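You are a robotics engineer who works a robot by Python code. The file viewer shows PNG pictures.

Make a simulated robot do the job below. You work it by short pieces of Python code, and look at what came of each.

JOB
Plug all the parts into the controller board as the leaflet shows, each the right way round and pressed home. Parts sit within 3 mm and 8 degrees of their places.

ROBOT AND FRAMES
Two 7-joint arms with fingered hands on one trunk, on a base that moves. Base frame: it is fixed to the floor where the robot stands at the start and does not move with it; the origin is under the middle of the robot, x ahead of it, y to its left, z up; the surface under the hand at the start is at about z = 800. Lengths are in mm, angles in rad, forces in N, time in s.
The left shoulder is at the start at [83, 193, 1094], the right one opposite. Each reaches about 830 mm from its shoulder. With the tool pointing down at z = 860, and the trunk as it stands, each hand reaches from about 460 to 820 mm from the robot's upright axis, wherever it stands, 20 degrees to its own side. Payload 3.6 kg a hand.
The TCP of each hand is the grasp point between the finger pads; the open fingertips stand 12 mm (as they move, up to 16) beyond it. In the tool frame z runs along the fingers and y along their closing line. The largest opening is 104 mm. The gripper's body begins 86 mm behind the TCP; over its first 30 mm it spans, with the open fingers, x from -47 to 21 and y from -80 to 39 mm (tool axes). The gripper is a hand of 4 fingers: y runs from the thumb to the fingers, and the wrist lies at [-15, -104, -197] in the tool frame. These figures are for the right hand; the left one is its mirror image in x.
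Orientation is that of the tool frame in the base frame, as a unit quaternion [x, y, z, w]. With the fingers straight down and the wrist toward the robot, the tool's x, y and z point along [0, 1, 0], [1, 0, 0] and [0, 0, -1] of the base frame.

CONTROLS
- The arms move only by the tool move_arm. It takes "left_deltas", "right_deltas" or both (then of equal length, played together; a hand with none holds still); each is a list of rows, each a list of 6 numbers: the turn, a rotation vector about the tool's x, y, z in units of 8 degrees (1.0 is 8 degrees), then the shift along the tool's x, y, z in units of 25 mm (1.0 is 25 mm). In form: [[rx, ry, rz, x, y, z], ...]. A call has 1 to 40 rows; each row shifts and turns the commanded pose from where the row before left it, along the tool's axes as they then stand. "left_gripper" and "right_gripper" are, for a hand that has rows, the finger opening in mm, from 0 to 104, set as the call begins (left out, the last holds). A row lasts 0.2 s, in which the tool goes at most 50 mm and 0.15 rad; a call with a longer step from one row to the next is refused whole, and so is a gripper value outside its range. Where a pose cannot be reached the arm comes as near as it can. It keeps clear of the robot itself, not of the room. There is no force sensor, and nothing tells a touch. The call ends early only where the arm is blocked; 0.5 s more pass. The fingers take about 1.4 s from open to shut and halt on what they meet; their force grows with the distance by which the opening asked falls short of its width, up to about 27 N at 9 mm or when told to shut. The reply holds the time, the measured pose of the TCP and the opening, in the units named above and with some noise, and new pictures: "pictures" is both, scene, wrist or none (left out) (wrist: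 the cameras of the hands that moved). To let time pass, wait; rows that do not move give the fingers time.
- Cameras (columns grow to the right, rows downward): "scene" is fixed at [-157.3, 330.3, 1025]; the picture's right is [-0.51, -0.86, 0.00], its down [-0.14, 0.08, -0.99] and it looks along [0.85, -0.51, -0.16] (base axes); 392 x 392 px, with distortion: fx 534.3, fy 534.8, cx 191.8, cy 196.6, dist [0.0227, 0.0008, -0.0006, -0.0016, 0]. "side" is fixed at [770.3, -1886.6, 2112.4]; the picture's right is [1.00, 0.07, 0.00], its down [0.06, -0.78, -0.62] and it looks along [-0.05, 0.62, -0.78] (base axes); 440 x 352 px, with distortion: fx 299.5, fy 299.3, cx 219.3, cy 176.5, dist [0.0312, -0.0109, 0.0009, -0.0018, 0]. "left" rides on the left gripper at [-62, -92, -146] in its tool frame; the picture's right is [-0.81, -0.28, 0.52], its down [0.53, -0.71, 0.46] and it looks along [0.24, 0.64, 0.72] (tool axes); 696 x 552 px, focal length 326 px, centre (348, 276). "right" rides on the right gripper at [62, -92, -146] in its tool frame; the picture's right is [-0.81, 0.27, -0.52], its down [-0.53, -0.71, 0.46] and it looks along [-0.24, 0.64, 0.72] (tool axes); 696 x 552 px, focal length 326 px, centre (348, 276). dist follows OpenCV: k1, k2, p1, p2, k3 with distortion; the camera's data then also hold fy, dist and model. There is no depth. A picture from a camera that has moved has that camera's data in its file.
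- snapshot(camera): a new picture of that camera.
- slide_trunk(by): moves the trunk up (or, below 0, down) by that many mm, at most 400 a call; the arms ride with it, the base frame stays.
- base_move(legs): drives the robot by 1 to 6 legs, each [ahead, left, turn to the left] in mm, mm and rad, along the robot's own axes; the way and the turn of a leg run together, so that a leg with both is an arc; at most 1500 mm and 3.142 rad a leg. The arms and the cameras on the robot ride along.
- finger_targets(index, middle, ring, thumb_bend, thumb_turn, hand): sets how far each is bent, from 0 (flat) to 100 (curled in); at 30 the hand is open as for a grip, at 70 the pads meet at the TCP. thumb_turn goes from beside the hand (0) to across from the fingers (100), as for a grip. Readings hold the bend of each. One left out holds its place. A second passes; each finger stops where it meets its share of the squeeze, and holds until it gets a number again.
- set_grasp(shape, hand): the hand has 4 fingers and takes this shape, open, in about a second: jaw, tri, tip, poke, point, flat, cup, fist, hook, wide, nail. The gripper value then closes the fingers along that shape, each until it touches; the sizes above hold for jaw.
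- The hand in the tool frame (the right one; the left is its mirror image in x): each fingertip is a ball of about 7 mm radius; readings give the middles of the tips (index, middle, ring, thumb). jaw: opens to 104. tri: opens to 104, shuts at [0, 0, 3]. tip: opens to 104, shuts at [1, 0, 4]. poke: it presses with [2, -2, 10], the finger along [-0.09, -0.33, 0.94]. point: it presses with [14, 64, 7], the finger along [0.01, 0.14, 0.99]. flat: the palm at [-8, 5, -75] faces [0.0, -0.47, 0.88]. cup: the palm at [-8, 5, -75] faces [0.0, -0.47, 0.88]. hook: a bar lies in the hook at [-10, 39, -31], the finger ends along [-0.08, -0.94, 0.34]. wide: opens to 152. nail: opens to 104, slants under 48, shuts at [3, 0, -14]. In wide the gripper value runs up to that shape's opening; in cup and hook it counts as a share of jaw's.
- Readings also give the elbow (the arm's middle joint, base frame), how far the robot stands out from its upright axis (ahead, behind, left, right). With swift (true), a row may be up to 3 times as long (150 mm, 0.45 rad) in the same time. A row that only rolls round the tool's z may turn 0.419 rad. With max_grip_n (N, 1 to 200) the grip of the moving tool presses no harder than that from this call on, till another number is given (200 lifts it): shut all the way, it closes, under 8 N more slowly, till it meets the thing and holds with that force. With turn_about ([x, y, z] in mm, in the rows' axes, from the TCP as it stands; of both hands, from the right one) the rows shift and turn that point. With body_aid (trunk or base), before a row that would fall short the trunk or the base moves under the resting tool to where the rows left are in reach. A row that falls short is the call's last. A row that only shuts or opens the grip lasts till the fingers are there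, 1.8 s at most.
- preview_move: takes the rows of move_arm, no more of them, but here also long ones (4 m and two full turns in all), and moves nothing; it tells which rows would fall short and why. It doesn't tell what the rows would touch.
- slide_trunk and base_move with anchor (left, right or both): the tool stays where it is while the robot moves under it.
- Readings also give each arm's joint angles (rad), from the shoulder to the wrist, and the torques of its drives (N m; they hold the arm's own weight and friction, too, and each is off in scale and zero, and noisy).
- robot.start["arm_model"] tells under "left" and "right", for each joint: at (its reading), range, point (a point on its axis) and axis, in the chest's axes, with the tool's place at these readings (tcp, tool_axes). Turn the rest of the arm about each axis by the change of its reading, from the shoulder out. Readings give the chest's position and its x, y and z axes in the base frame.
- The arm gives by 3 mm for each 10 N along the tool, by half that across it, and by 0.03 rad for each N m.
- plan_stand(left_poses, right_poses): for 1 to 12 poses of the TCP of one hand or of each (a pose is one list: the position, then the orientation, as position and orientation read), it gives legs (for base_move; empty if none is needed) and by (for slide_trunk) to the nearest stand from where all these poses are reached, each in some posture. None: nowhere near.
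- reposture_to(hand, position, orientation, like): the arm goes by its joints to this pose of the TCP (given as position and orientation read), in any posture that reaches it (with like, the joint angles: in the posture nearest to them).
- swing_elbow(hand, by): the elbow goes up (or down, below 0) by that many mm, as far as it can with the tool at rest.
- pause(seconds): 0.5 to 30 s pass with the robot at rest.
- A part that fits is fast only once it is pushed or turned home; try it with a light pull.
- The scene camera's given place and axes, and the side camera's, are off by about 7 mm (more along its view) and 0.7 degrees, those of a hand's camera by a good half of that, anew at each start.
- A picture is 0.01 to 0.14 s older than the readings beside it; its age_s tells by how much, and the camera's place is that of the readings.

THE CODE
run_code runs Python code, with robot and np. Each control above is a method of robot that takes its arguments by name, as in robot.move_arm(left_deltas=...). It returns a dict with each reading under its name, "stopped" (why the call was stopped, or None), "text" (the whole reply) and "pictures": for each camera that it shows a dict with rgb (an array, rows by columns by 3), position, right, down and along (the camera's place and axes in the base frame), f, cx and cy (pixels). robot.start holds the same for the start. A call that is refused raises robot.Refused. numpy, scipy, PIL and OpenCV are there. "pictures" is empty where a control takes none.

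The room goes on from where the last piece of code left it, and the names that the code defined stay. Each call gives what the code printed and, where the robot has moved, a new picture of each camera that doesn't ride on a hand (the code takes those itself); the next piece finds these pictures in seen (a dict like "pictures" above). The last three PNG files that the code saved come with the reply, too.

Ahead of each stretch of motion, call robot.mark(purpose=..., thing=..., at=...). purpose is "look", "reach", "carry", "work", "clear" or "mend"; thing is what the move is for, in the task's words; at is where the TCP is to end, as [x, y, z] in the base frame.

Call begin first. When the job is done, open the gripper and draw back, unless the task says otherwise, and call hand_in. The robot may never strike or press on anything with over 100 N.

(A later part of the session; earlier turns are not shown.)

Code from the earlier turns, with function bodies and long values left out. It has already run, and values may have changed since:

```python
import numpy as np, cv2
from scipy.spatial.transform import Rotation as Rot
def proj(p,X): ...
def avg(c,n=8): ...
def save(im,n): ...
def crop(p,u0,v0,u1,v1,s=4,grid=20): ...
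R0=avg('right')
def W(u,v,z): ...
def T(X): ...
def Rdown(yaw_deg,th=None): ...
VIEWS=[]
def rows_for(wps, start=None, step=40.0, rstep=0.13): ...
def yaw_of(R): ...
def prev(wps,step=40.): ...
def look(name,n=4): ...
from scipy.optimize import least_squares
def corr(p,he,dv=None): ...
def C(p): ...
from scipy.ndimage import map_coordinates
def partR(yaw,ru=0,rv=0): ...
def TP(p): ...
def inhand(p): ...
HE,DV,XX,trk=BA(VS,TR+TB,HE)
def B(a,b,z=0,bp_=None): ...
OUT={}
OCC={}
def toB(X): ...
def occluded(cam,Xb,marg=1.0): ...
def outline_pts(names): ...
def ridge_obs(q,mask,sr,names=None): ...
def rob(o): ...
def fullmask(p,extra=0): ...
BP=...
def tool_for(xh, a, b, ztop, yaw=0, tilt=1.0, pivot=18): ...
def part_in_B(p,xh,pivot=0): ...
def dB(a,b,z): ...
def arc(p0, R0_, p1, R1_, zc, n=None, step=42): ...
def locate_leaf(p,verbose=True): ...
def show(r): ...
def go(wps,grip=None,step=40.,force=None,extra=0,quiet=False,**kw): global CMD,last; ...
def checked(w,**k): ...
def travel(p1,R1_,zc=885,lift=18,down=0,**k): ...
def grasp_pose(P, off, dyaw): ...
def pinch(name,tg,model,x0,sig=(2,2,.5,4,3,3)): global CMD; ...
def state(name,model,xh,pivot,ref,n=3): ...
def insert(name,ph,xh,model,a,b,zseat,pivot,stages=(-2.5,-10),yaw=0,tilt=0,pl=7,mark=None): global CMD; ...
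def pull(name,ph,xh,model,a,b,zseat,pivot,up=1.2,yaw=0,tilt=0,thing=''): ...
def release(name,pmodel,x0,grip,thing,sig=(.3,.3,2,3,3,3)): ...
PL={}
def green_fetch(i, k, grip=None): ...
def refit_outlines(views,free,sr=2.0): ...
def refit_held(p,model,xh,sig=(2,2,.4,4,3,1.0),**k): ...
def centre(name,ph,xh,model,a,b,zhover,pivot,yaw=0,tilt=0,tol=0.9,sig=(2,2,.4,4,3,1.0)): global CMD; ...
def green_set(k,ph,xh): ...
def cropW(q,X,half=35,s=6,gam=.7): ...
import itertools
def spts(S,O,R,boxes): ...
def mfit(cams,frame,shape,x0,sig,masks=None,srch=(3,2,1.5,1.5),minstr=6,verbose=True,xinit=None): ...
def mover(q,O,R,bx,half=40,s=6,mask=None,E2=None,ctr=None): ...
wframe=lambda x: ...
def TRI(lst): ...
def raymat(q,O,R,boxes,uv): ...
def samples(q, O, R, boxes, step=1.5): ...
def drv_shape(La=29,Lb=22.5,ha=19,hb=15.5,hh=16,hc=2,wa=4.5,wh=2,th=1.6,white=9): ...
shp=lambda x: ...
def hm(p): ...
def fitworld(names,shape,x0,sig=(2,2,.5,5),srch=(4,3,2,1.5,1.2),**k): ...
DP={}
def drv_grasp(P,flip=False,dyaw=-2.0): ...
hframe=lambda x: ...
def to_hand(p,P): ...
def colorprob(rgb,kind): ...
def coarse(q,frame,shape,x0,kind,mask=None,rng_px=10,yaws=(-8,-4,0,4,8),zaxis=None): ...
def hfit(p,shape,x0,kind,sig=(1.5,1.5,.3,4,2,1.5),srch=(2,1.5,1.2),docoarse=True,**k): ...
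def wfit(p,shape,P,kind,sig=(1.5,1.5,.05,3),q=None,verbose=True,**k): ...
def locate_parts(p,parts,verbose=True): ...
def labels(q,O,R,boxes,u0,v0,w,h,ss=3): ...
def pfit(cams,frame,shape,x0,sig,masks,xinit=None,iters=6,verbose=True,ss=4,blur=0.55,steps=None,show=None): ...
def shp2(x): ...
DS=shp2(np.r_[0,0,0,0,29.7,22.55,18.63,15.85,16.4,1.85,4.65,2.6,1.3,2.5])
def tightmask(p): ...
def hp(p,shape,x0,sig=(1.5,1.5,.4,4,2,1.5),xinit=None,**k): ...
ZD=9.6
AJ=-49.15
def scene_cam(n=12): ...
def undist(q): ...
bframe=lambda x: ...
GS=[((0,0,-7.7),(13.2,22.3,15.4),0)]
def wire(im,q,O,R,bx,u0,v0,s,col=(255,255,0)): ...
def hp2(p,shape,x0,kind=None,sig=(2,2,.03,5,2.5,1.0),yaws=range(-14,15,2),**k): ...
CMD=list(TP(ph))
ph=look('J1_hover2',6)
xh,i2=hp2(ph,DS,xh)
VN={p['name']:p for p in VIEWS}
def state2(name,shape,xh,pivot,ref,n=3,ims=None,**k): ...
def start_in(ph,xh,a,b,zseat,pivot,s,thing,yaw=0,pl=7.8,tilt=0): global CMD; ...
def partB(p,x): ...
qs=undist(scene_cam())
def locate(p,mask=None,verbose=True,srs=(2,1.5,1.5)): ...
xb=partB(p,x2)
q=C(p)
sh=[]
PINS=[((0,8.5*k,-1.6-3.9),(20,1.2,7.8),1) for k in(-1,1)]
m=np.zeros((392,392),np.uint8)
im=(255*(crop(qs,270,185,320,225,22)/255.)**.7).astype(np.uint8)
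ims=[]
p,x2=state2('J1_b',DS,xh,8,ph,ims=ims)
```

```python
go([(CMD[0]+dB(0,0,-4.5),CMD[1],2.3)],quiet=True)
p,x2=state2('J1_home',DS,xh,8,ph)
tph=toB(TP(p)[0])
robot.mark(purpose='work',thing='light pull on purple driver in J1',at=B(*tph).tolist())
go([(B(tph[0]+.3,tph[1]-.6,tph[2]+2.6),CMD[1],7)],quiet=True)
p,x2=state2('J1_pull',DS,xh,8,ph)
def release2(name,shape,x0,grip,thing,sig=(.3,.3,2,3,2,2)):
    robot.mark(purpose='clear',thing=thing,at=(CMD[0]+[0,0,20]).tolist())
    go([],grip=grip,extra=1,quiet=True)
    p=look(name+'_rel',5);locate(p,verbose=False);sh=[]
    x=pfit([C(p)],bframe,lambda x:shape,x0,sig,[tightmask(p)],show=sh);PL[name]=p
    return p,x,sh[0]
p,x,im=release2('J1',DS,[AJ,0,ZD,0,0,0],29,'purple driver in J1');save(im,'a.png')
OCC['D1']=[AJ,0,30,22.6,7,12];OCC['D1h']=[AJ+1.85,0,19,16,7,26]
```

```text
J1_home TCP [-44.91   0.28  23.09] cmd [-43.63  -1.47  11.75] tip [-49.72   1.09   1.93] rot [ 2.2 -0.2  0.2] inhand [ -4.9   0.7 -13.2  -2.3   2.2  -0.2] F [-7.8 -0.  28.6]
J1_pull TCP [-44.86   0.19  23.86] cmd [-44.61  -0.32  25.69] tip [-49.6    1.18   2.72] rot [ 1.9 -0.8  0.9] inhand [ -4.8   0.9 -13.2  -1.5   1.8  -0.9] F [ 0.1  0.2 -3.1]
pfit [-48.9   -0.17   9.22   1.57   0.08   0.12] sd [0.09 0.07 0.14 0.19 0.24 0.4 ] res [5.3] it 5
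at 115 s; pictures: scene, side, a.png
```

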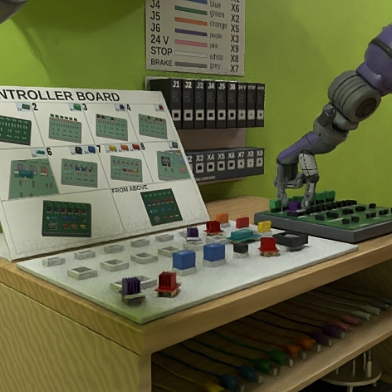

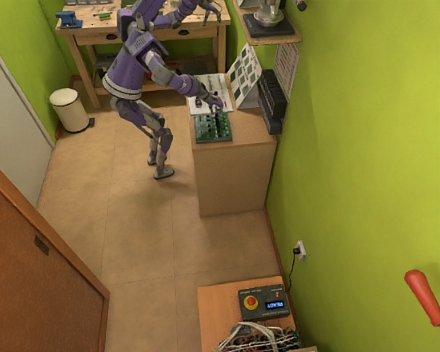

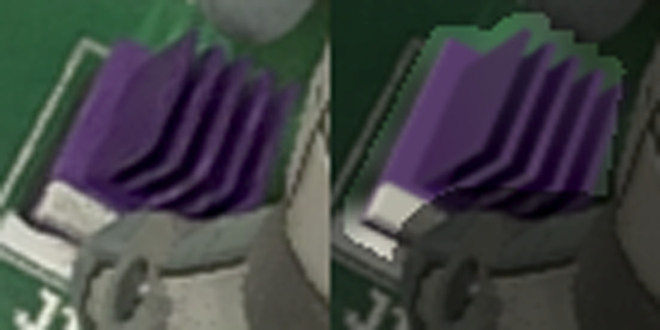

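```python
_labels=labels
def labels(q,O,R,boxes,u0,v0,w,h,ss=3):
    L=_labels(q,O,R,boxes,u0,v0,w,h,ss)
    for bi,b in enumerate(boxes):
        if b[1][2]<2.0: L[(L>=bi*3)&(L<bi*3+3)]=bi*3+2
    return L
print('recheck J1 hover',hp(VN['J1_hover2'],DS,[-4.8,1,-13.15,-2.5,0,0],sig=(2,2,.03,5,3,1.5))[0].round(2))
def wp(p,shape,P,kind,sig=(1.5,1.5,.05,3),**k):
    q=C(p);xi=coarse(q,wframe,shape,P,kind,hm(p),**k);sh=[];x0=np.array(P,float);x0[:2]=xi[:2];x0[3]=xi[3]
    return pfit([q],wframe,lambda x:shape,x0,sig,[hm(p)],show=sh,steps=np.array([.2,.2,.2,.8])),sh[0]
def drv_grasp(P,flip=False,dyaw=-2.0):
    c=W(*P[:3])+partR(P[3])@np.array([1.85,0,16.4])
    return grasp_pose(np.r_[T(c),P[3]+(180 if flip else 0)],(-1.8,0.5,2.9),dyaw)
def pinch(name,tg,model=None,x0=None,extra=2,**k):
    global CMD
    CMD=list(TP(VIEWS[-1]))
    d=tg[0]-CMD[0]
    go([(tg[0]-[0,0,d[2]*.55],tg[1],20),(tg[0],tg[1],12)],quiet=True)
    pa=look(name+'_open',3)
    go([],grip=0,extra=extra,**k)
    pb=look(name+'_closed',4)
    return pa,pb
def drv_hover(key,kind,zc=885):
    tg=drv_grasp(DP[key])
    robot.mark(purpose='reach',thing=kind+' driver',at=tg[0].tolist())
    travel(tg[0]+[0,0,28],tg[1],zc=zc,grip=31)
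    p=look(key+'_hover',5);VN[p['name']]=p;return p
def drv_take(key,kind,k,loc,pin=None):
    p=VN[key+'_hover'];loc(p)
    x,i1=wp(p,DS,DP[key],kind);assert np.abs(x-DP[key])[:2].max()<3
    DP[key]=x
    pa,pb=pinch(key,drv_grasp(x));loc(pa)
    x0=to_hand(pa,x);print('expected',x0.round(2))
    xh,i2=hp2(pb,DS,x0,kind)
    assert 9<last['right_gripper_width']<18
    b=OUT['J%d'%k][1]
    robot.mark(purpose='carry',thing='%s driver to J%d'%(kind,k),at=B(AJ+4,b,33).tolist())
    tg=tool_for(xh,AJ,b,ZD+7.8+4,tilt=0,pivot=8)
    travel(*tg,zc=885,lift=16,down=8)
    ph=look('J%d_hover'%k,6);VN[ph['name']]=ph;locate(ph);xh,i3=hp2(ph,DS,xh,kind);print(part_in_B(ph,xh,8))
    save(np.vstack([i1,i2,i3]),'a.png')
    return ph,xh
DP['pA']=np.array([555.5,-242.42,818.4,-32.9]);DP['rA']=np.array([571.2,-308.15,818.2,73.45])
drv_hover('pA','purple')
ph,xh=drv_take('pA','purple',2,locate_leaf)
```

```text
pfit [ -4.67   1.21 -13.15  -2.22   1.63  -0.51] sd [0.1  0.07 0.03 0.26 0.31 0.5 ] res [6.5] it 5
recheck J1 hover [ -4.67   1.21 -13.15  -2.22   1.63  -0.51]
t 117.1 T [ 557.5 -245.3  859.8] yaw -34.8 m-c [-0.8 -0.4 -0.1] w 29.7 elbow [ 403. -479. 1027.] stopped None
leaf pA_hover dv [-1.17 -1.03  0.56  0.    0.06 -0.01] n 35 med 0.06 TCP [ 557.25 -245.75  860.52] -cmd [-0.99 -0.89  0.62]
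pfit [ 555.74 -242.3   818.4   -32.62] sd [0.03 0.04 0.05 0.15] res [7.8] it 4
t 119.2 T [ 560.4 -244.5  831.4] yaw -34.8 m-c [ 1.9  0.2 -0.5] w 10.3 elbow [ 397. -477. 1024.] stopped None
leaf pA_open dv [-1.25 -1.46 -1.01 -0.07  0.07  0.03] n 26 med 0.05 TCP [ 559.27 -244.67  831.57] -cmd [ 0.77  0.07 -0.32]
expected [ -4.3   -0.04 -13.16   2.18   0.     0.  ]
pfit [ -2.77  -0.05 -13.16   2.73  -0.15  -0.14] sd [0.05 0.05 0.03 0.2  0.21 0.28] res [5.6] it 5
t 122.1 T [ 532.1 -526.4  860.5] yaw -4.4 m-c [0.2 0.1 0.2] w 9.6 elbow [ 235. -626. 1255.] stopped None
loc J2_hover dv [-1.9  -0.97 -0.44  0.01  0.07  0.04] n 355 / 371 med 0.06 TCP_B [-46.85 -36.27  34.8 ] rot [ 0.   -0.26  2.88]
pfit [ -2.37  -0.13 -13.16   2.23  -1.34   0.86] sd [0.1  0.07 0.03 0.27 0.29 0.55] res [7.] it 7
(array([-49.35113752, -36.55835343,  13.64582717]), array([-1.56155488,  0.92928303, -0.65639528]))
at 122 s; pictures: scene, side, a.png
```

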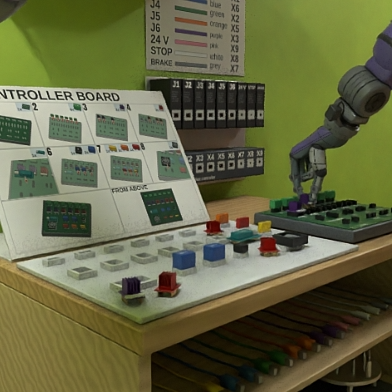

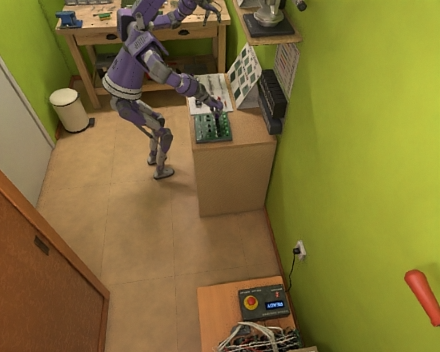

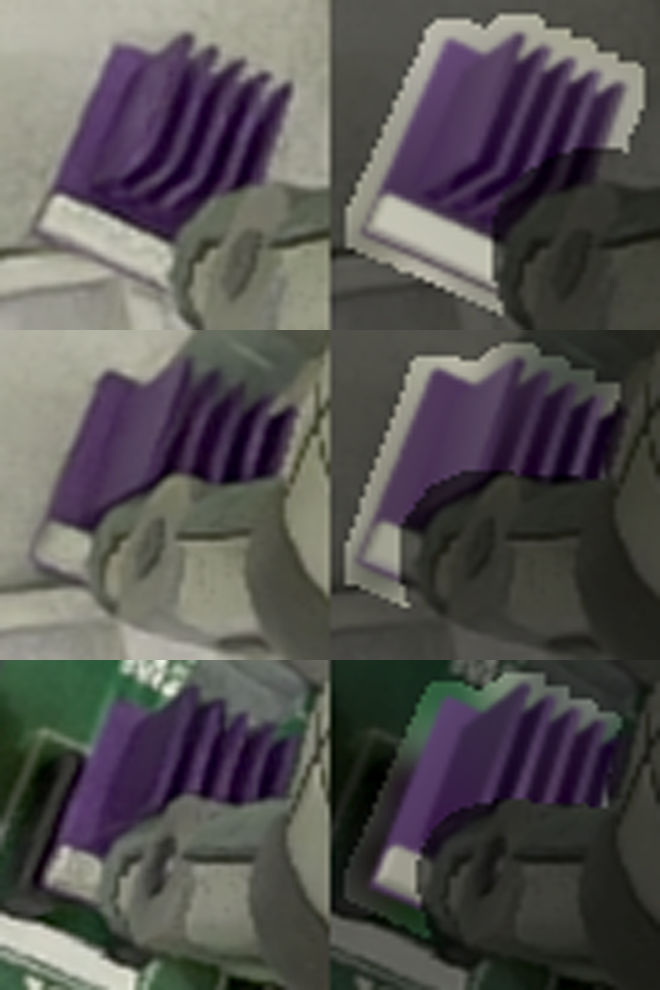

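```python
def centre2(name,ph,xh,shape,a,b,zhover,pivot,yaw=0,tol=0.9,ytol=2.5):
    global CMD
    for it in range(2):
        X,rv=part_in_B(ph,xh,pivot);e=np.hypot(X[0]-a,X[1]-b)
        if e<tol and abs((rv[2]-yaw+180)%360-180)<ytol:break
        CMD=list(TP(ph));t=tool_for(xh,a,b,zhover,yaw,0,pivot);go([(t[0],t[1],3)],quiet=True)
        ph=look(name+'_c%d'%it,4);locate(ph,verbose=False);xh,_=hp2(ph,shape,xh,verbose=False);print('centred',[v.round(2) for v in part_in_B(ph,xh,pivot)])
    return ph,xh
def finish(name,ph,xh,shape,a,b,zseat,pivot,thing,grip,push=11.5,yaw=0,ztol=0.9,x2=None):
    t=tool_for(xh,a,b,zseat-push,yaw,0,pivot)
    go([(np.r_[CMD[0][:2],t[0][2]],CMD[1],2.7)],quiet=True)
    p,x2=state2(name+'_home',shape,xh if x2 is None else x2,pivot,ph)
    assert part_in_B(p,x2,0)[0][2]<zseat+ztol,'not home'
    tph=TP(p)[0]
    robot.mark(purpose='work',thing='light pull on '+thing,at=tph.tolist())
    go([(np.r_[(CMD[0][:2]+tph[:2])/2,tph[2]+2.8],CMD[1],7)],quiet=True)
    p,x2=state2(name+'_pull',shape,x2,pivot,ph)
    assert TP(p)[0][2]-tph[2]<2.3,'came up'
    p,x,im=release2(name,shape,[a,b,zseat,yaw,0,0],grip,thing)
    return x,im
def seat(name,ph,xh,shape,a,b,zseat,pivot,thing,grip,pl=7.8,yaw=0,s=-3.5,push=11.5):
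    global cur
    ph,xh=centre2(name,ph,xh,shape,a,b,zseat+pl+1.8,pivot,yaw);cur=(ph,xh)
    start_in(ph,xh,a,b,zseat,pivot,s,thing,yaw,pl)
    ims=[];p,x2=state2(name+'_a',shape,xh,pivot,ph,ims=ims);save(ims[0],'a.png')
    X,rv=part_in_B(p,x2,0)
    assert X[2]<zseat+pl-3.3 and np.abs(x2[3:]-xh[3:]).max()<5 and np.abs(x2[:2]-xh[:2]).max()<1.6,'not entering'
    x,im=finish(name,ph,xh,shape,a,b,zseat,pivot,thing,grip,push,yaw,x2=x2)
    save(np.vstack([ims[0],im]),'a.png')
    return x
def drv_seat(k,kind,ph,xh):
    b=OUT['J%d'%k][1]
    x=seat('J%d'%k,ph,xh,DS,AJ,b,ZD,8,'%s driver in J%d'%(kind,k),29)
    OCC['D%d'%k]=[AJ,b,30,22.6,7,12];OCC['D%dh'%k]=[AJ+1.85,b,19,16,7,26]
drv_seat(2,'purple',ph,xh)
qs=undist(scene_cam());sh=[]
for key,P0,kind in (('pC',[400,-10,818.3,-25],'purple'),('rC',[392,-55,818.3,150],'red')):
    best=[]
    for y0 in ((-40,-25,-10) if key=='pC' else (120,135,150,165,180)):
        xi=coarse(qs,wframe,DS,np.r_[P0[:3],y0],kind,None,rng_px=10,yaws=(0,));print(xi.round(1),end=' ')
        pfit([qs],wframe,lambda x:DS+PINS,xi,[5,5,.01,10],[None],steps=np.array([.5,.5,.2,2]),iters=10,show=sh)
save(np.vstack([np.hstack(sh[i:i+2]) for i in (0,2,4,6)]),'b.png')
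```

```text
J2_a TCP [-46.43 -37.32  23.37] cmd [-46.65 -36.81  19.26] tip [-49.39 -37.23   2.19] rot [-0.7  0.2 -0.3] inhand [ -3.    0.1 -13.2   2.1  -0.8   0.6] F [-3.4  0.  12.2]
loc J2_home dv [0. 0. 0. 0. 0. 0.] n 301 / 310 med 0.25 TCP_B [-46.62 -37.16  23.42] rot [-0.77  0.07  2.55]
J2_home TCP [-46.62 -37.16  23.42] cmd [-46.65 -36.81  11.26] tip [-49.03 -37.35   2.22] rot [ 0.  -1.5  0.6] inhand [ -2.8  -0.3 -13.2   3.1  -0.   -0.7] F [-6.  -0.2 28.8]
J2_pull TCP [-46.22 -37.12  23.56] cmd [-46.63 -36.98  26.22] tip [-49.44 -36.94   2.39] rot [-0.5 -0.4  0.4] inhand [ -3.3   0.1 -13.2   2.5  -0.6  -0.3] F [-0.9 -0.8 -3.5]
pfit [-49.06 -37.22   9.57  -0.1   -0.58   0.27] sd [0.11 0.07 0.14 0.2  0.21 0.39] res [5.2] it 5
[410.4  -9.4 818.3 -40. ] pfit [407.3   -7.02 818.3  -47.64] sd [0.41 0.33 0.01 0.83] res [11.8] it 9
[407.5  -7.2 818.3 -25. ] pfit [406.03  -6.5  818.3  -19.97] sd [0.21 0.17 0.01 0.54] res [9.] it 6
[407.5  -7.2 818.3 -10. ] pfit [405.84  -6.94 818.3  -16.73] sd [0.21 0.17 0.01 0.62] res [9.3] it 7
[392.4 -49.2 818.3 120. ] pfit [395.5  -51.4  818.3  119.02] sd [0.27 0.25 0.01 0.75] res [10.3] it 9
[392.4 -49.2 818.3 135. ] pfit [395.28 -51.93 818.3  122.81] sd [0.26 0.24 0.01 0.66] res [10.] it 9
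[393.2 -48.3 818.3 150. ] pfit [395.56 -50.27 818.3  154.05] sd [0.49 0.39 0.01 1.07] res [15.2] it 9
[392.4 -49.2 818.3 165. ] pfit [394.32 -50.15 818.3  161.4 ] sd [0.42 0.34 0.01 1.12] res [14.3] it 9
[393.2 -48.3 818.3 180. ] pfit [392.98 -49.83 818.3  179.51] sd [0.34 0.26 0.01 1.19] res [13.6] it 6
at 127 s; pictures: scene, side, a.png, b.png
```

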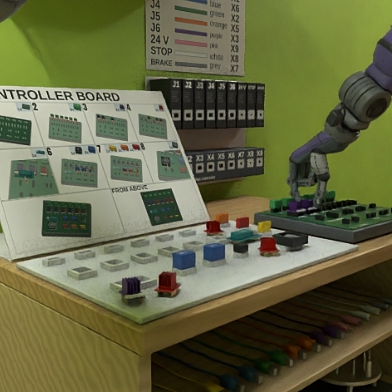

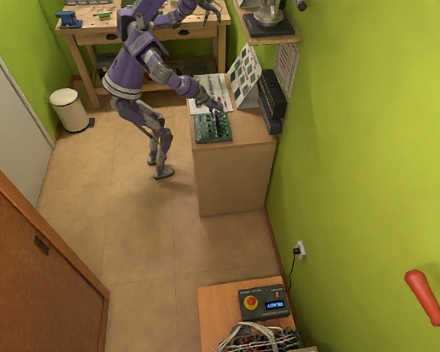

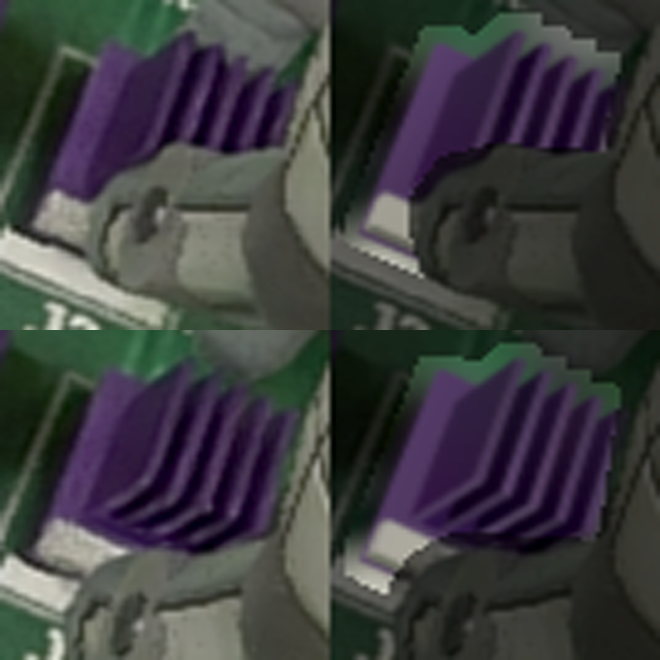

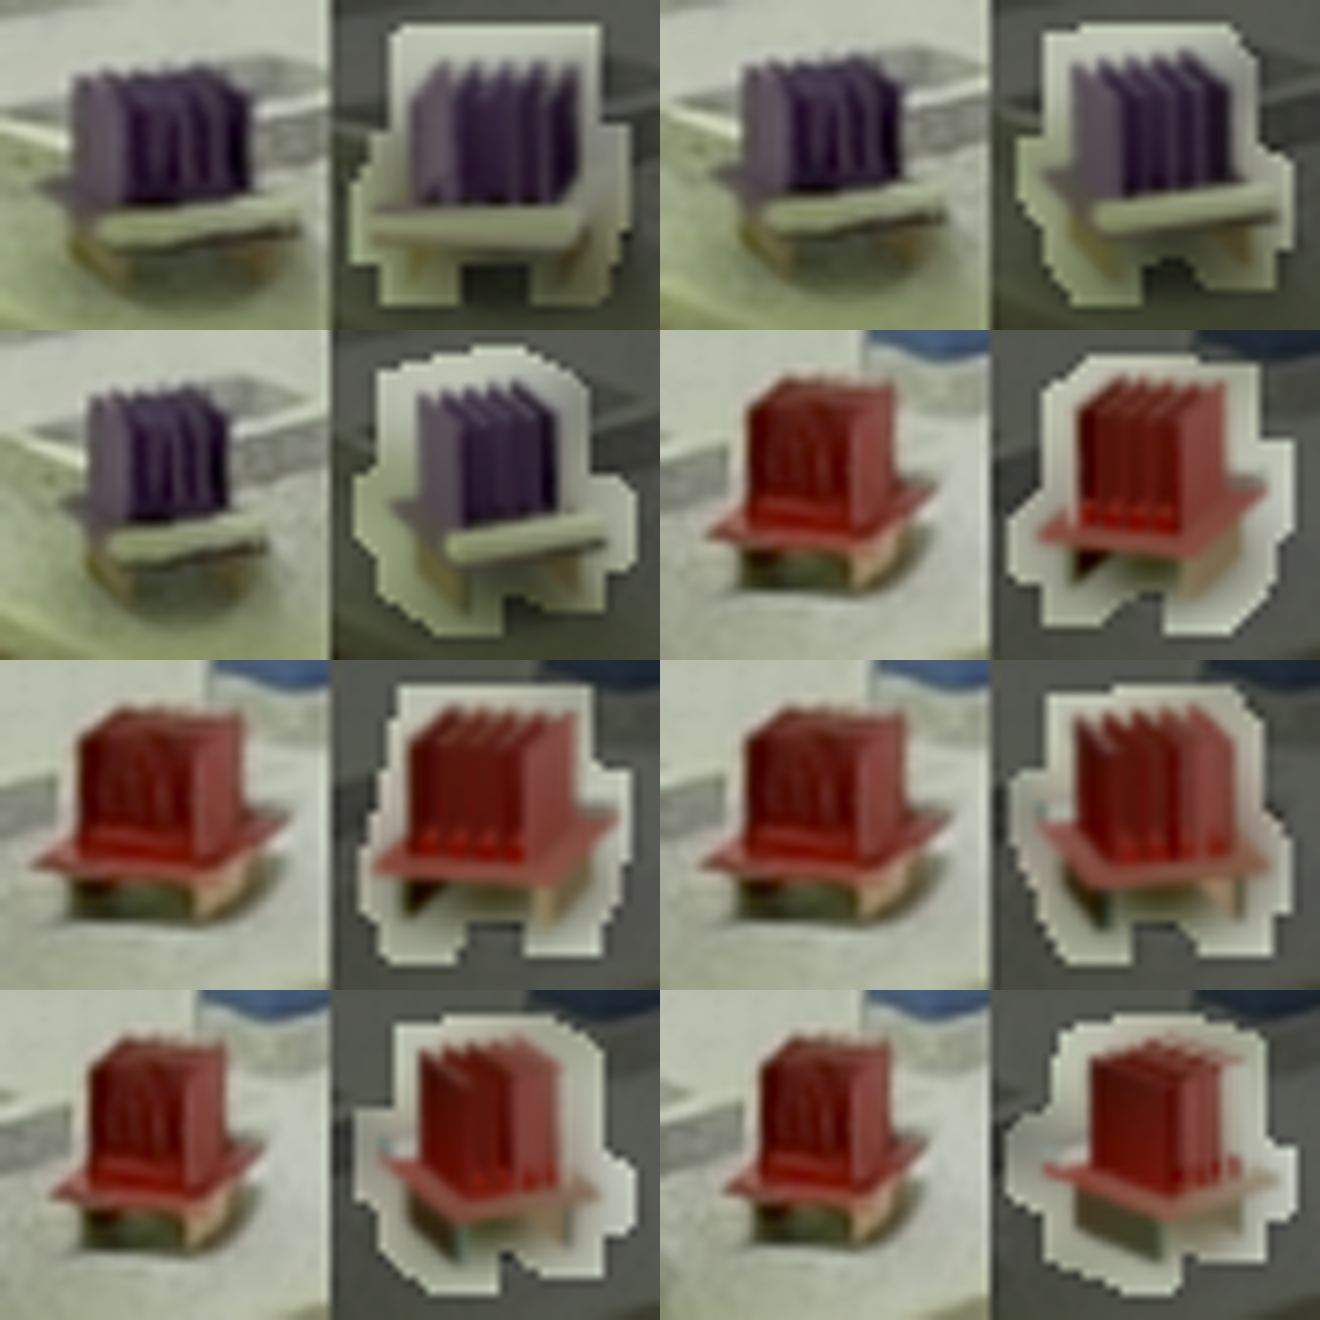

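```python
_ls=least_squares
def least_squares(f,x0,**k):
    x0=np.array(x0,float);x0[np.abs(x0)<1e-6]=0
    return _ls(f,x0,**k)
DP['pC']=np.array([406,-6.7,818.3,-18.]);DP['rC']=np.array([395.4,-51.7,818.3,121.])
tg=drv_grasp(DP['pC']);p0=CMD[0]+[0,0,18]
prev([(p0,CMD[1],18)]+arc(p0,CMD[1],tg[0]+[0,0,28],tg[1],890)+[tg])
```

```text
right hand would fall short: row 7, 8, 9, 10, 11, 12, 13, 14, 15, 16 (row 7: joint 4 at its end (1 is at the shoulder); short by 30.0 mm and 0.017 rad; another posture of the arm reaches the last pose; with body_aid the robot looks for a place from which the rows are in reach)
right fingertips at the last pose, as now bent (base frame): [[425.0, 75.0, 828.0], [398.0, 70.0, 881.0], [392.0, 54.0, 888.0], [380.0, 81.0, 829.0]]
at 127 s; pictures: scene, side
```

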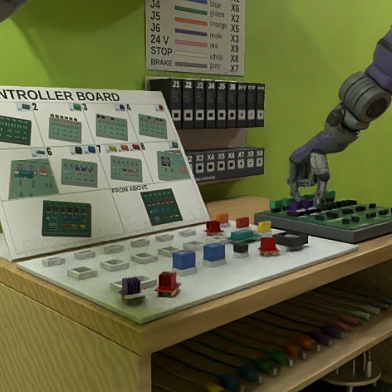

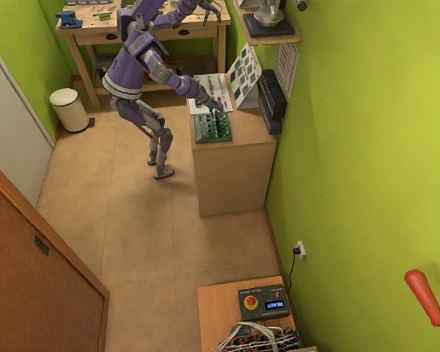

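```python
def arc2(p0,y0,p1,y1,zc,via=None,step=42,ypow=1.0):
    # like arc, with a bend through 'via' (u,v) and the turn given as yaw angles in degrees
    h0=(zc-p0[2])/0.75;h1=(zc-p1[2])/0.75
    t=np.linspace(0,1,600)[:,None];s=t*t*t*(t*(6*t-15)+10)
    c=(p0+p1)/2 if via is None else 2*W(via[0],via[1],0)-(p0+p1)/2
    xy=(1-s)**2*p0+2*s*(1-s)*c+s*s*p1
    z=(1-t)**3*p0[2]+3*(1-t)**2*t*(p0[2]+h0)+3*(1-t)*t*t*(p1[2]+h1)+t**3*p1[2]
    P=np.c_[xy[:,:2],z];Y=y0+(y1-y0)*s[:,0]**ypow
    d=np.r_[0,np.cumsum(np.maximum(np.linalg.norm(np.diff(P,axis=0),axis=1)/step,np.abs(np.radians(np.diff(Y)))/0.122))]
    L=d[-1];n=int(np.ceil(L))+2
    inc=np.ones(n);inc[0]=inc[-1]=0.3;inc[1]=inc[-2]=0.7;tt=np.cumsum(inc)/inc.sum()*L
    return [(P[i],Rdown(Y[i]),50) for i in [min(599,np.searchsorted(d,x-1e-9)) for x in tt[:-1]]+[599]]
def path2(p1,y1,zc=885,via=None,lift=18,down=0,start=None,y0=None,ypow=1.0):
    st=CMD if start is None else start
    p0=st[0]+[0,0,lift];p1=np.asarray(p1,float);y0=yaw_of(st[1]) if y0 is None else y0
    return ([(p0,st[1],18)] if lift else [])+arc2(p0,y0,p1+[0,0,down],y1,max(zc,p0[2],p1[2]+down),via,ypow=ypow)+([(p1,Rdown(y1),12)] if down else [])
def pv(w):
    rows,_=rows_for(w)
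    if len(rows)>40: print('rows',len(rows));rows,_=rows_for([(a,b,200) for a,b,*c in w[::2]+w[-1:]],rstep=1)
    t=robot.preview_move(right_deltas=rows)['text'].split('\n')[0];print(len(rows),t);return t
for via in ((540,-250),(580,-200)):
    for y in (-20,72):
        print(via,y,end=' ');pv(path2(tg[0],y,via=via,down=28))
```

```text
(540, -250) -20 20 every row is in reach
(540, -250) 72 20 every row is in reach
(580, -200) -20 21 every row is in reach
(580, -200) 72 21 every row is in reach
at 127 s; pictures: scene, side
```

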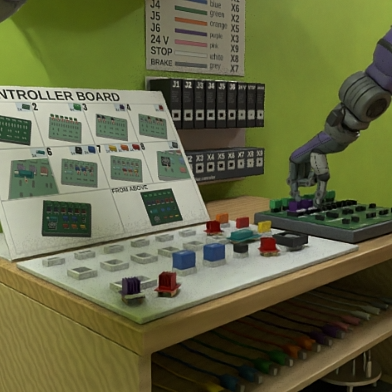

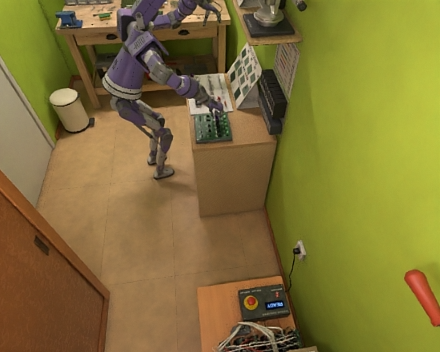

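```python
def drv_hover(key,kind,zc=885,via=None,yaw=None):
    tg=drv_grasp(DP[key])
    robot.mark(purpose='reach',thing=kind+' driver',at=tg[0].tolist())
    checked(path2(tg[0]+[0,0,28],DP[key][3]-2,zc,via),grip=31)
    p=look(key+'_hover',5);VN[p['name']]=p;return p
p=drv_hover('pC','purple',via=(540,-250));print(last['right_joint angles'])
locate_leaf(p)
x,i1=wp(p,DS,DP['pC'],'purple');x2,i2=wp(p,DS,DP['rC'],'red')
save(crop(p,0,0,696,552,2,50),'r.png');save(np.vstack([i1,i2]),'a.png')
```

```text
t 131.2 T [411.5  -7.5 858.5] yaw -20.1 m-c [ 2.2  0.8 -1.3] w 32.0 elbow [ 459. -228. 1105.] stopped None
[1.817, 0.063, -1.799, 1.944, 0.911, -1.979, 2.539]
leaf pC_hover dv [-0.45 -0.89  0.68 -0.02 -0.05 -0.02] n 74 med 0.04 TCP [411.    -8.85 860.39] -cmd [ 1.72 -0.49  0.59]
pfit [406.2   -7.47 818.3  -19.42] sd [0.03 0.04 0.05 0.15] res [6.4] it 4
pfit [397.04 -51.96 818.3  124.45] sd [0.33 0.66 0.05 2.37] res [11.9] it 5
at 131 s; pictures: scene, side, r.png, a.png
```

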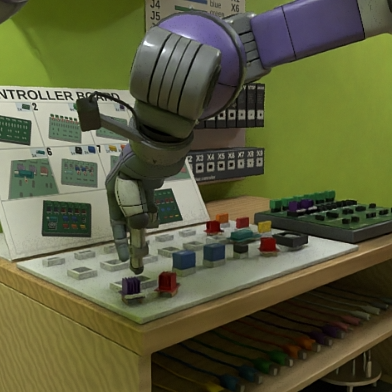

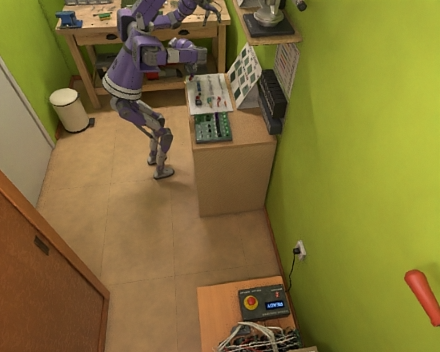

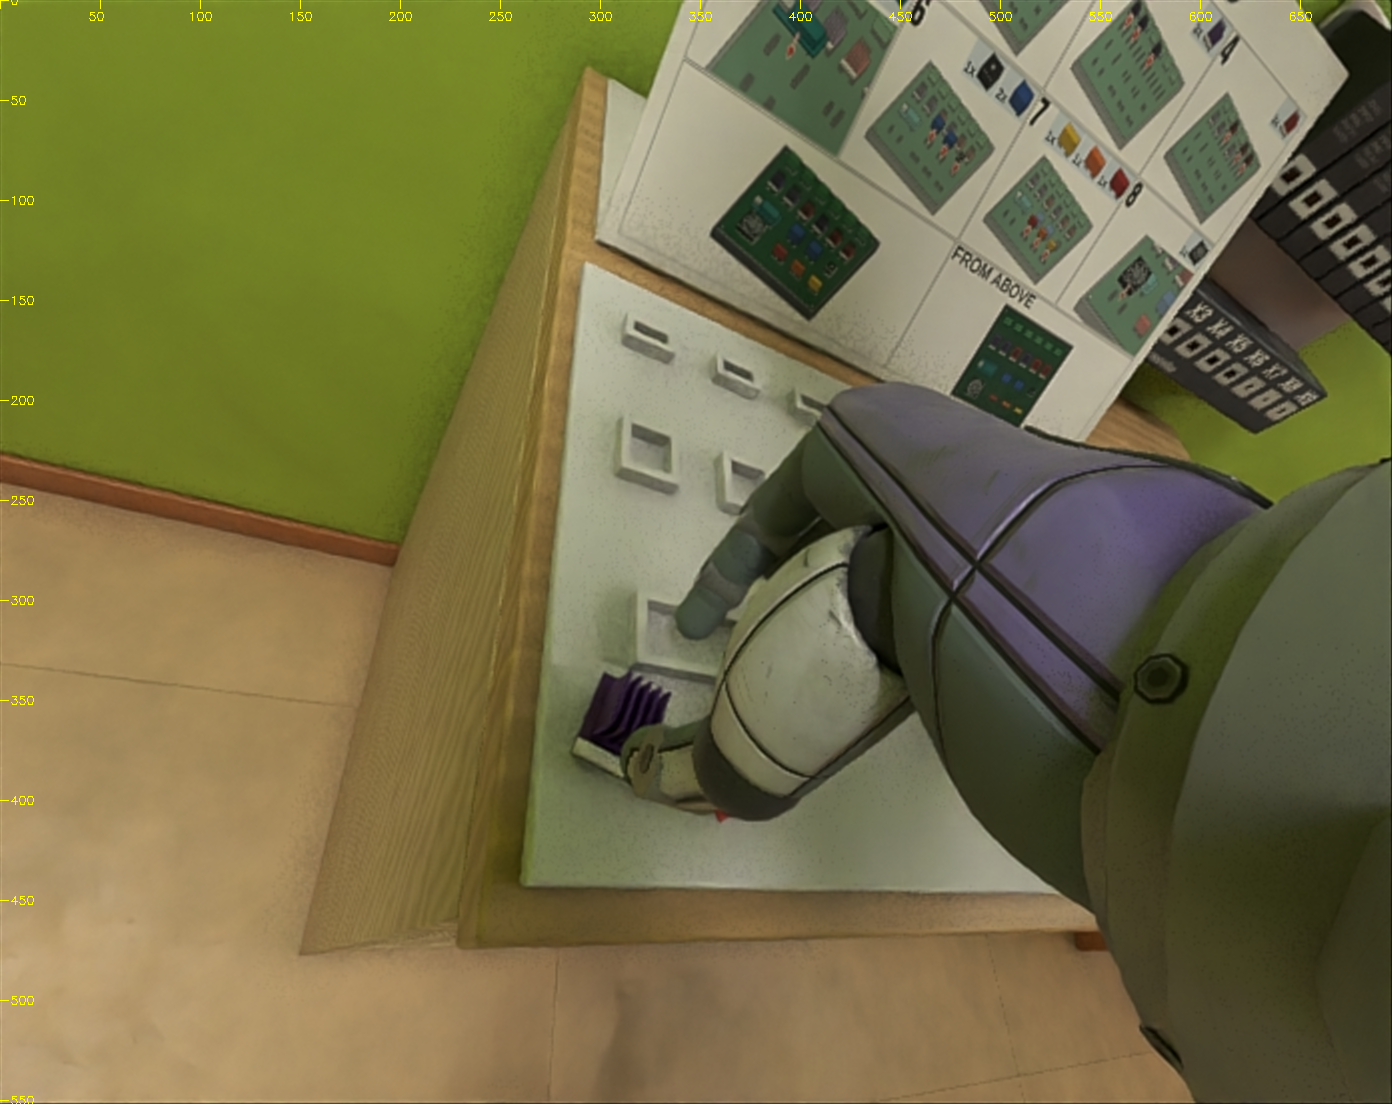

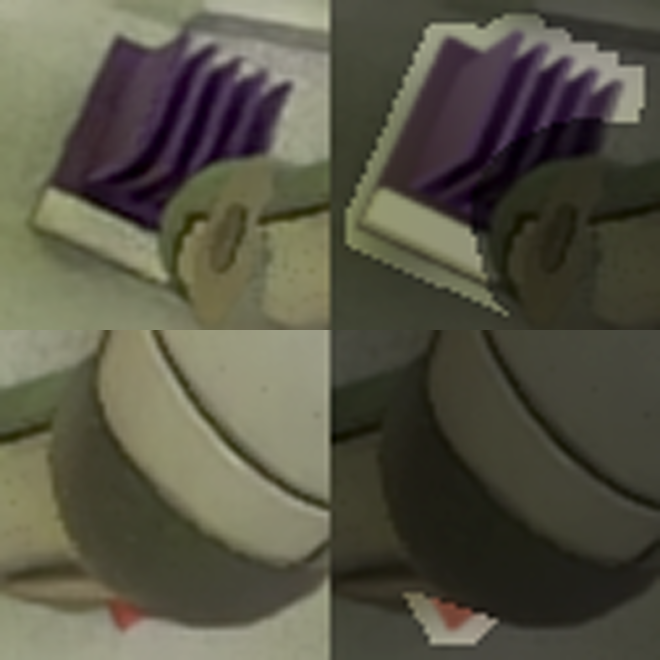

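```python
def yaw_for(xh,yaw=0): return BP[3]+yaw-xh[3]
def drv_take(key,kind,k,loc,via=None,y0=None):
    p=VN[key+'_hover'];loc(p)
    x,i1=wp(p,DS,DP[key],kind);assert np.abs(x-DP[key])[:2].max()<4
    DP[key]=x
    pa,pb=pinch(key,drv_grasp(x));loc(pa)
    x0=to_hand(pa,x);print('expected',x0.round(2))
    xh,i2=hp2(pb,DS,x0,kind);save(np.vstack([i1,i2]),'a.png')
    global cur
    cur=(pb,xh)
    assert 7<last['right_gripper_width']<18 and -15.3<xh[2]<-11.5
    b=OUT['J%d'%k][1]
    robot.mark(purpose='carry',thing='%s driver to J%d'%(kind,k),at=B(AJ+4,b,33).tolist())
    tg=tool_for(xh,AJ,b,ZD+7.8+4,tilt=0,pivot=8)
    checked(path2(tg[0],yaw_for(xh),888,via,lift=18,down=10))
    ph=look('J%d_hover'%k,6);VN[ph['name']]=ph;locate(ph);xh,i3=hp2(ph,DS,xh,kind);print(part_in_B(ph,xh,8))
    save(np.vstack([i1,i2,i3]),'a.png')
    return ph,xh
ph,xh=drv_take('pC','purple',4,locate_leaf,via=(540,-280))
```

```text
leaf pC_hover dv [-0.45 -0.89  0.68 -0.02 -0.05 -0.02] n 74 med 0.04 TCP [411.    -8.85 860.39] -cmd [ 1.72 -0.49  0.59]
pfit [406.2   -7.47 818.3  -19.42] sd [0.03 0.04 0.05 0.15] res [6.4] it 4
t 133.8 T [408.   -8.3 831.4] yaw -21.4 m-c [-1.4  0.9 -0.4] w 12.9 elbow [ 458. -222. 1101.] stopped None
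leaf pC_open dv [ 0.63 -1.86  1.64 -0.   -0.04  0.04] n 66 med 0.04 TCP [408.58  -9.25 832.1 ] -cmd [-0.85 -0.04  0.3 ]
expected [ -2.83   0.79 -13.81   2.02   0.     0.  ]
pfit [ -2.59  -0.28 -13.81   5.27  -1.13  -0.52] sd [0.05 0.05 0.03 0.18 0.2  0.27] res [4.3] it 4
t 138.2 T [ 529.3 -600.2  863.4] yaw -6.7 m-c [-0.7  0.1  2.4] w 12.6 elbow [ 152. -640. 1155.] stopped None
loc J4_hover dv [ 0.65  0.44 -0.74  0.    0.11  0.12] n 429 / 431 med 0.09 TCP_B [ -48.39 -110.94   36.22] rot [ 0.11 -0.24  5.24]
pfit [ -1.91   2.53 -13.81  -4.98   0.35   0.44] sd [0.1  0.06 0.03 0.24 0.26 0.51] res [5.2] it 4
(array([ -50.16955974, -108.2802336 ,   14.39603495]), array([  0.11089032,   0.54076396, -10.22203096]))
at 138 s; pictures: scene, side, a.png
```

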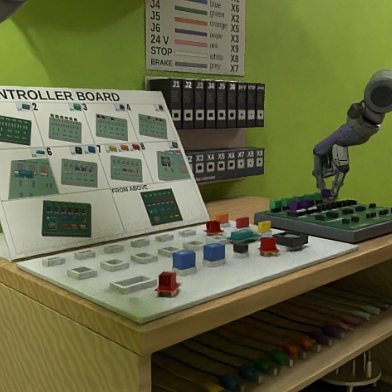

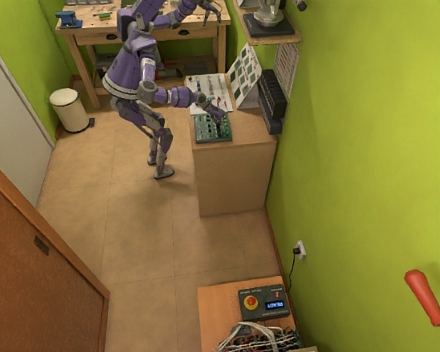

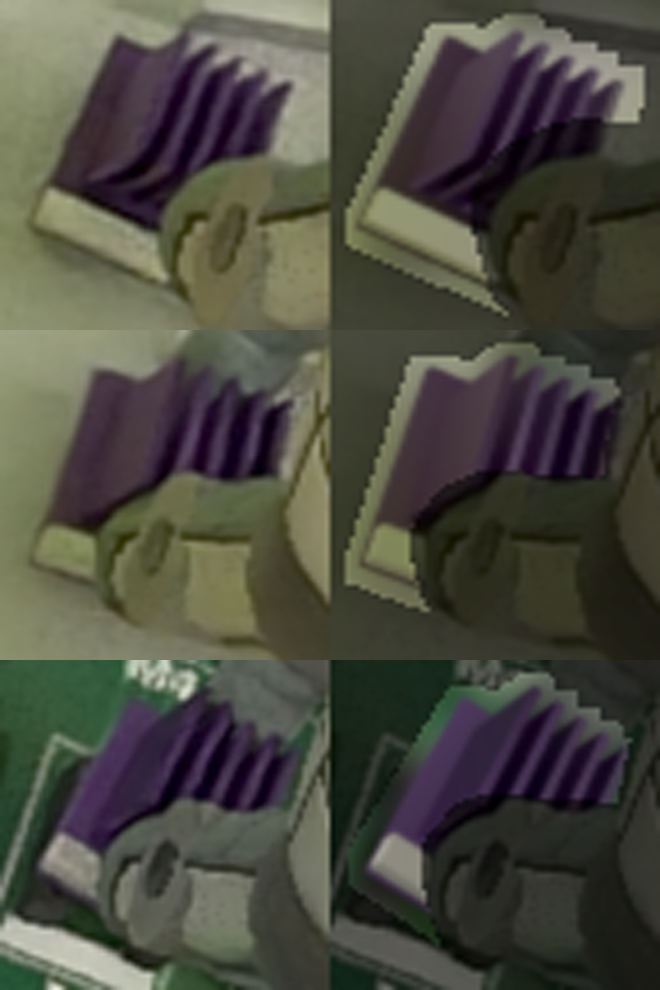

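```python
print(VN['pC_hover']['r']['right_bend'],cur[0]['r']['right_bend'],cur[0]['r']['right_fingertips'],ph['r']['right_bend'],ph['r']['right_fingertips'])
drv_seat(4,'purple',ph,xh)
print(last['right_joint angles'])
for key,via in (('rA',None),('rB',None),('rB',(500,-450)),('rC',(540,-250)),('rC',None)):
    tg=drv_grasp(DP[key]);print(key,via,end=' ');pv(path2(tg[0],DP[key][3]-2,via=via,down=28))
```

```text
[57.0, 93.0, 95.0, 59.0, 100.0] [64.0, 98.0, 100.0, 66.0, 100.0] [[0.4, 14.3, 3.5], [-8.5, -3.5, -53.4], [-24.9, -7.3, -61.6], [-1.0, -12.8, 2.7]] [64.0, 100.0, 100.0, 66.0, 100.0] [[-0.9, 14.9, 3.7], [-8.6, -3.4, -57.8], [-24.6, -3.7, -66.0], [2.8, -12.0, 2.1]]
centred [array([ -48.83, -110.23,   11.42]), array([ 0.62, -0.1 ,  0.28])]
centred [array([ -49.63, -111.66,   11.86]), array([0.28, 0.4 , 3.29])]
J4_a TCP [ -46.94 -113.12   24.52] cmd [ -47.24 -112.9    19.92] tip [ -49.23 -111.49    2.69] rot [1.3 0.2 0.3] inhand [ -2.3   1.6 -13.8  -1.    1.6   0.4] F [-4.2  0.5 12.3]
J4_home TCP [ -46.78 -112.32   22.9 ] cmd [ -47.24 -112.9    11.92] tip [ -49.24 -111.28    1.06] rot [0.8 0.6 1.2] inhand [ -2.4   1.1 -13.8  -0.1   1.2   0.9] F [-8.  -0.6 25.7]
J4_pull TCP [ -46.78 -112.64   23.54] cmd [ -47.01 -112.61   25.7 ] tip [ -49.71 -111.26    1.73] rot [-0.3  1.3  1. ] inhand [ -2.7   1.5 -13.8  -0.4  -0.    1.2] F [ 2.9  1.6 -5.5]
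pfit [ -49.23 -111.05    9.68    1.41    0.73   -0.39] sd [0.1  0.06 0.13 0.18 0.21 0.38] res [4.9] it 5
[2.112, 2.007, -2.059, 1.857, 1.176, -0.559, 0.36]
rA None 17 every row is in reach
rB None 15 every row is in reach
rB (500, -450) 15 every row is in reach
rC (540, -250) 24 every row is in reach
rC None 24 every row is in reach
at 144 s; pictures: scene, side, a.png
```

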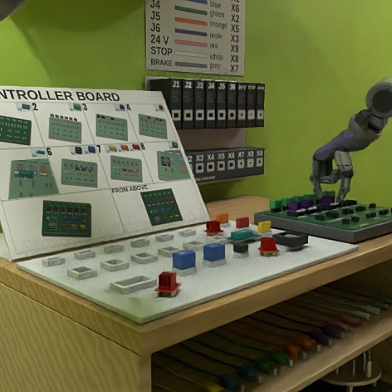

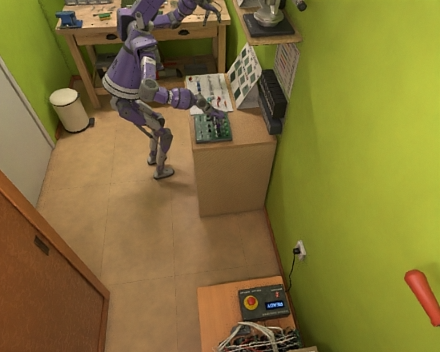

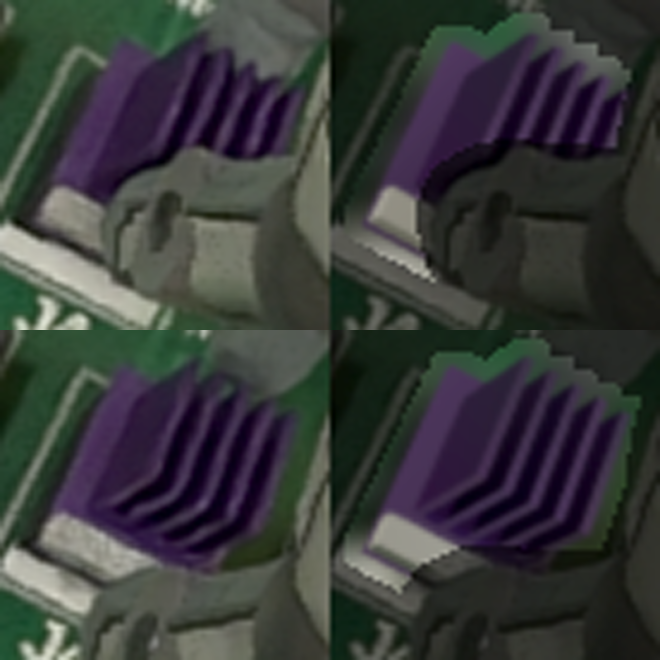

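```python
DP['rB'],i1=wp(R0,DS,[424,-280,818.3,58],'red')
def pinch(name,tg,model=None,x0=None,extra=2,grip=0,**k):
    global CMD
    CMD=list(TP(VIEWS[-1]))
    d=tg[0]-CMD[0]
    go([(tg[0]-[0,0,d[2]*.55],tg[1],20),(tg[0],tg[1],12)],quiet=True)
    pa=look(name+'_open',3)
    go([],grip=grip,extra=extra,**k)
    pb=look(name+'_closed',4)
    return pa,pb
def drv_take(key,kind,k,loc,via=None,y0=None):
    p=VN[key+'_hover'];loc(p)
    x,i1=wp(p,DS,DP[key],kind);assert np.abs(x-DP[key])[:2].max()<4
    DP[key]=x
    pa,pb=pinch(key,drv_grasp(x),grip=6);loc(pa)
    x0=to_hand(pa,x);print('expected',x0.round(2))
    xh,i2=hp2(pb,DS,x0,kind);save(np.vstack([i1,i2]),'a.png')
    global cur
    cur=(pb,xh)
    assert 7<last['right_gripper_width']<19 and -15.3<xh[2]<-11.5
    b=OUT['J%d'%k][1]
    robot.mark(purpose='carry',thing='%s driver to J%d'%(kind,k),at=B(AJ+4,b,33).tolist())
    tg=tool_for(xh,AJ,b,ZD+7.8+4,tilt=0,pivot=8)
    checked(path2(tg[0],yaw_for(xh),888,via,lift=18,down=10))
    ph=look('J%d_hover'%k,6);VN[ph['name']]=ph;locate(ph);xh,i3=hp2(ph,DS,xh,kind);print(part_in_B(ph,xh,8))
    print(pb['r']['right_bend'],pb['r']['right_fingertips'],ph['r']['right_bend'],ph['r']['right_fingertips'])
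    save(np.vstack([i1,i2,i3]),'a.png')
    return ph,xh
p=drv_hover('rA','red');save(crop(p,0,0,696,552,2,50),'r.png')
ph,xh=drv_take('rA','red',3,locate_leaf)
```

```text
pfit [ 424.93 -278.04  818.3    57.03] sd [0.06 0.06 0.05 0.23] res [10.7] it 5
t 147.5 T [ 574.3 -306.5  858.3] yaw 71.2 m-c [ 1.5 -1.7 -1.4] w 32.6 elbow [ 353. -586. 1170.] stopped None
few leaflet points
pfit [ 571.64 -312.27  818.19   73.44] sd [0.04 0.04 0.05 0.18] res [8.7] it 5
Traceback (most recent call last):
  File "code72", line 31, in <module>
    ph,xh=drv_take('rA','red',3,locate_leaf)
          ~~~~~~~~^^^^^^^^^^^^^^^^^^^^^^^^^^
  File "code72", line 14, in drv_take
    x,i1=wp(p,DS,DP[key],kind);assert np.abs(x-DP[key])[:2].max()<4
                                      ^^^^^^^^^^^^^^^^^^^^^^^^^^^^^
AssertionError
at 148 s; pictures: scene, side, r.png
```

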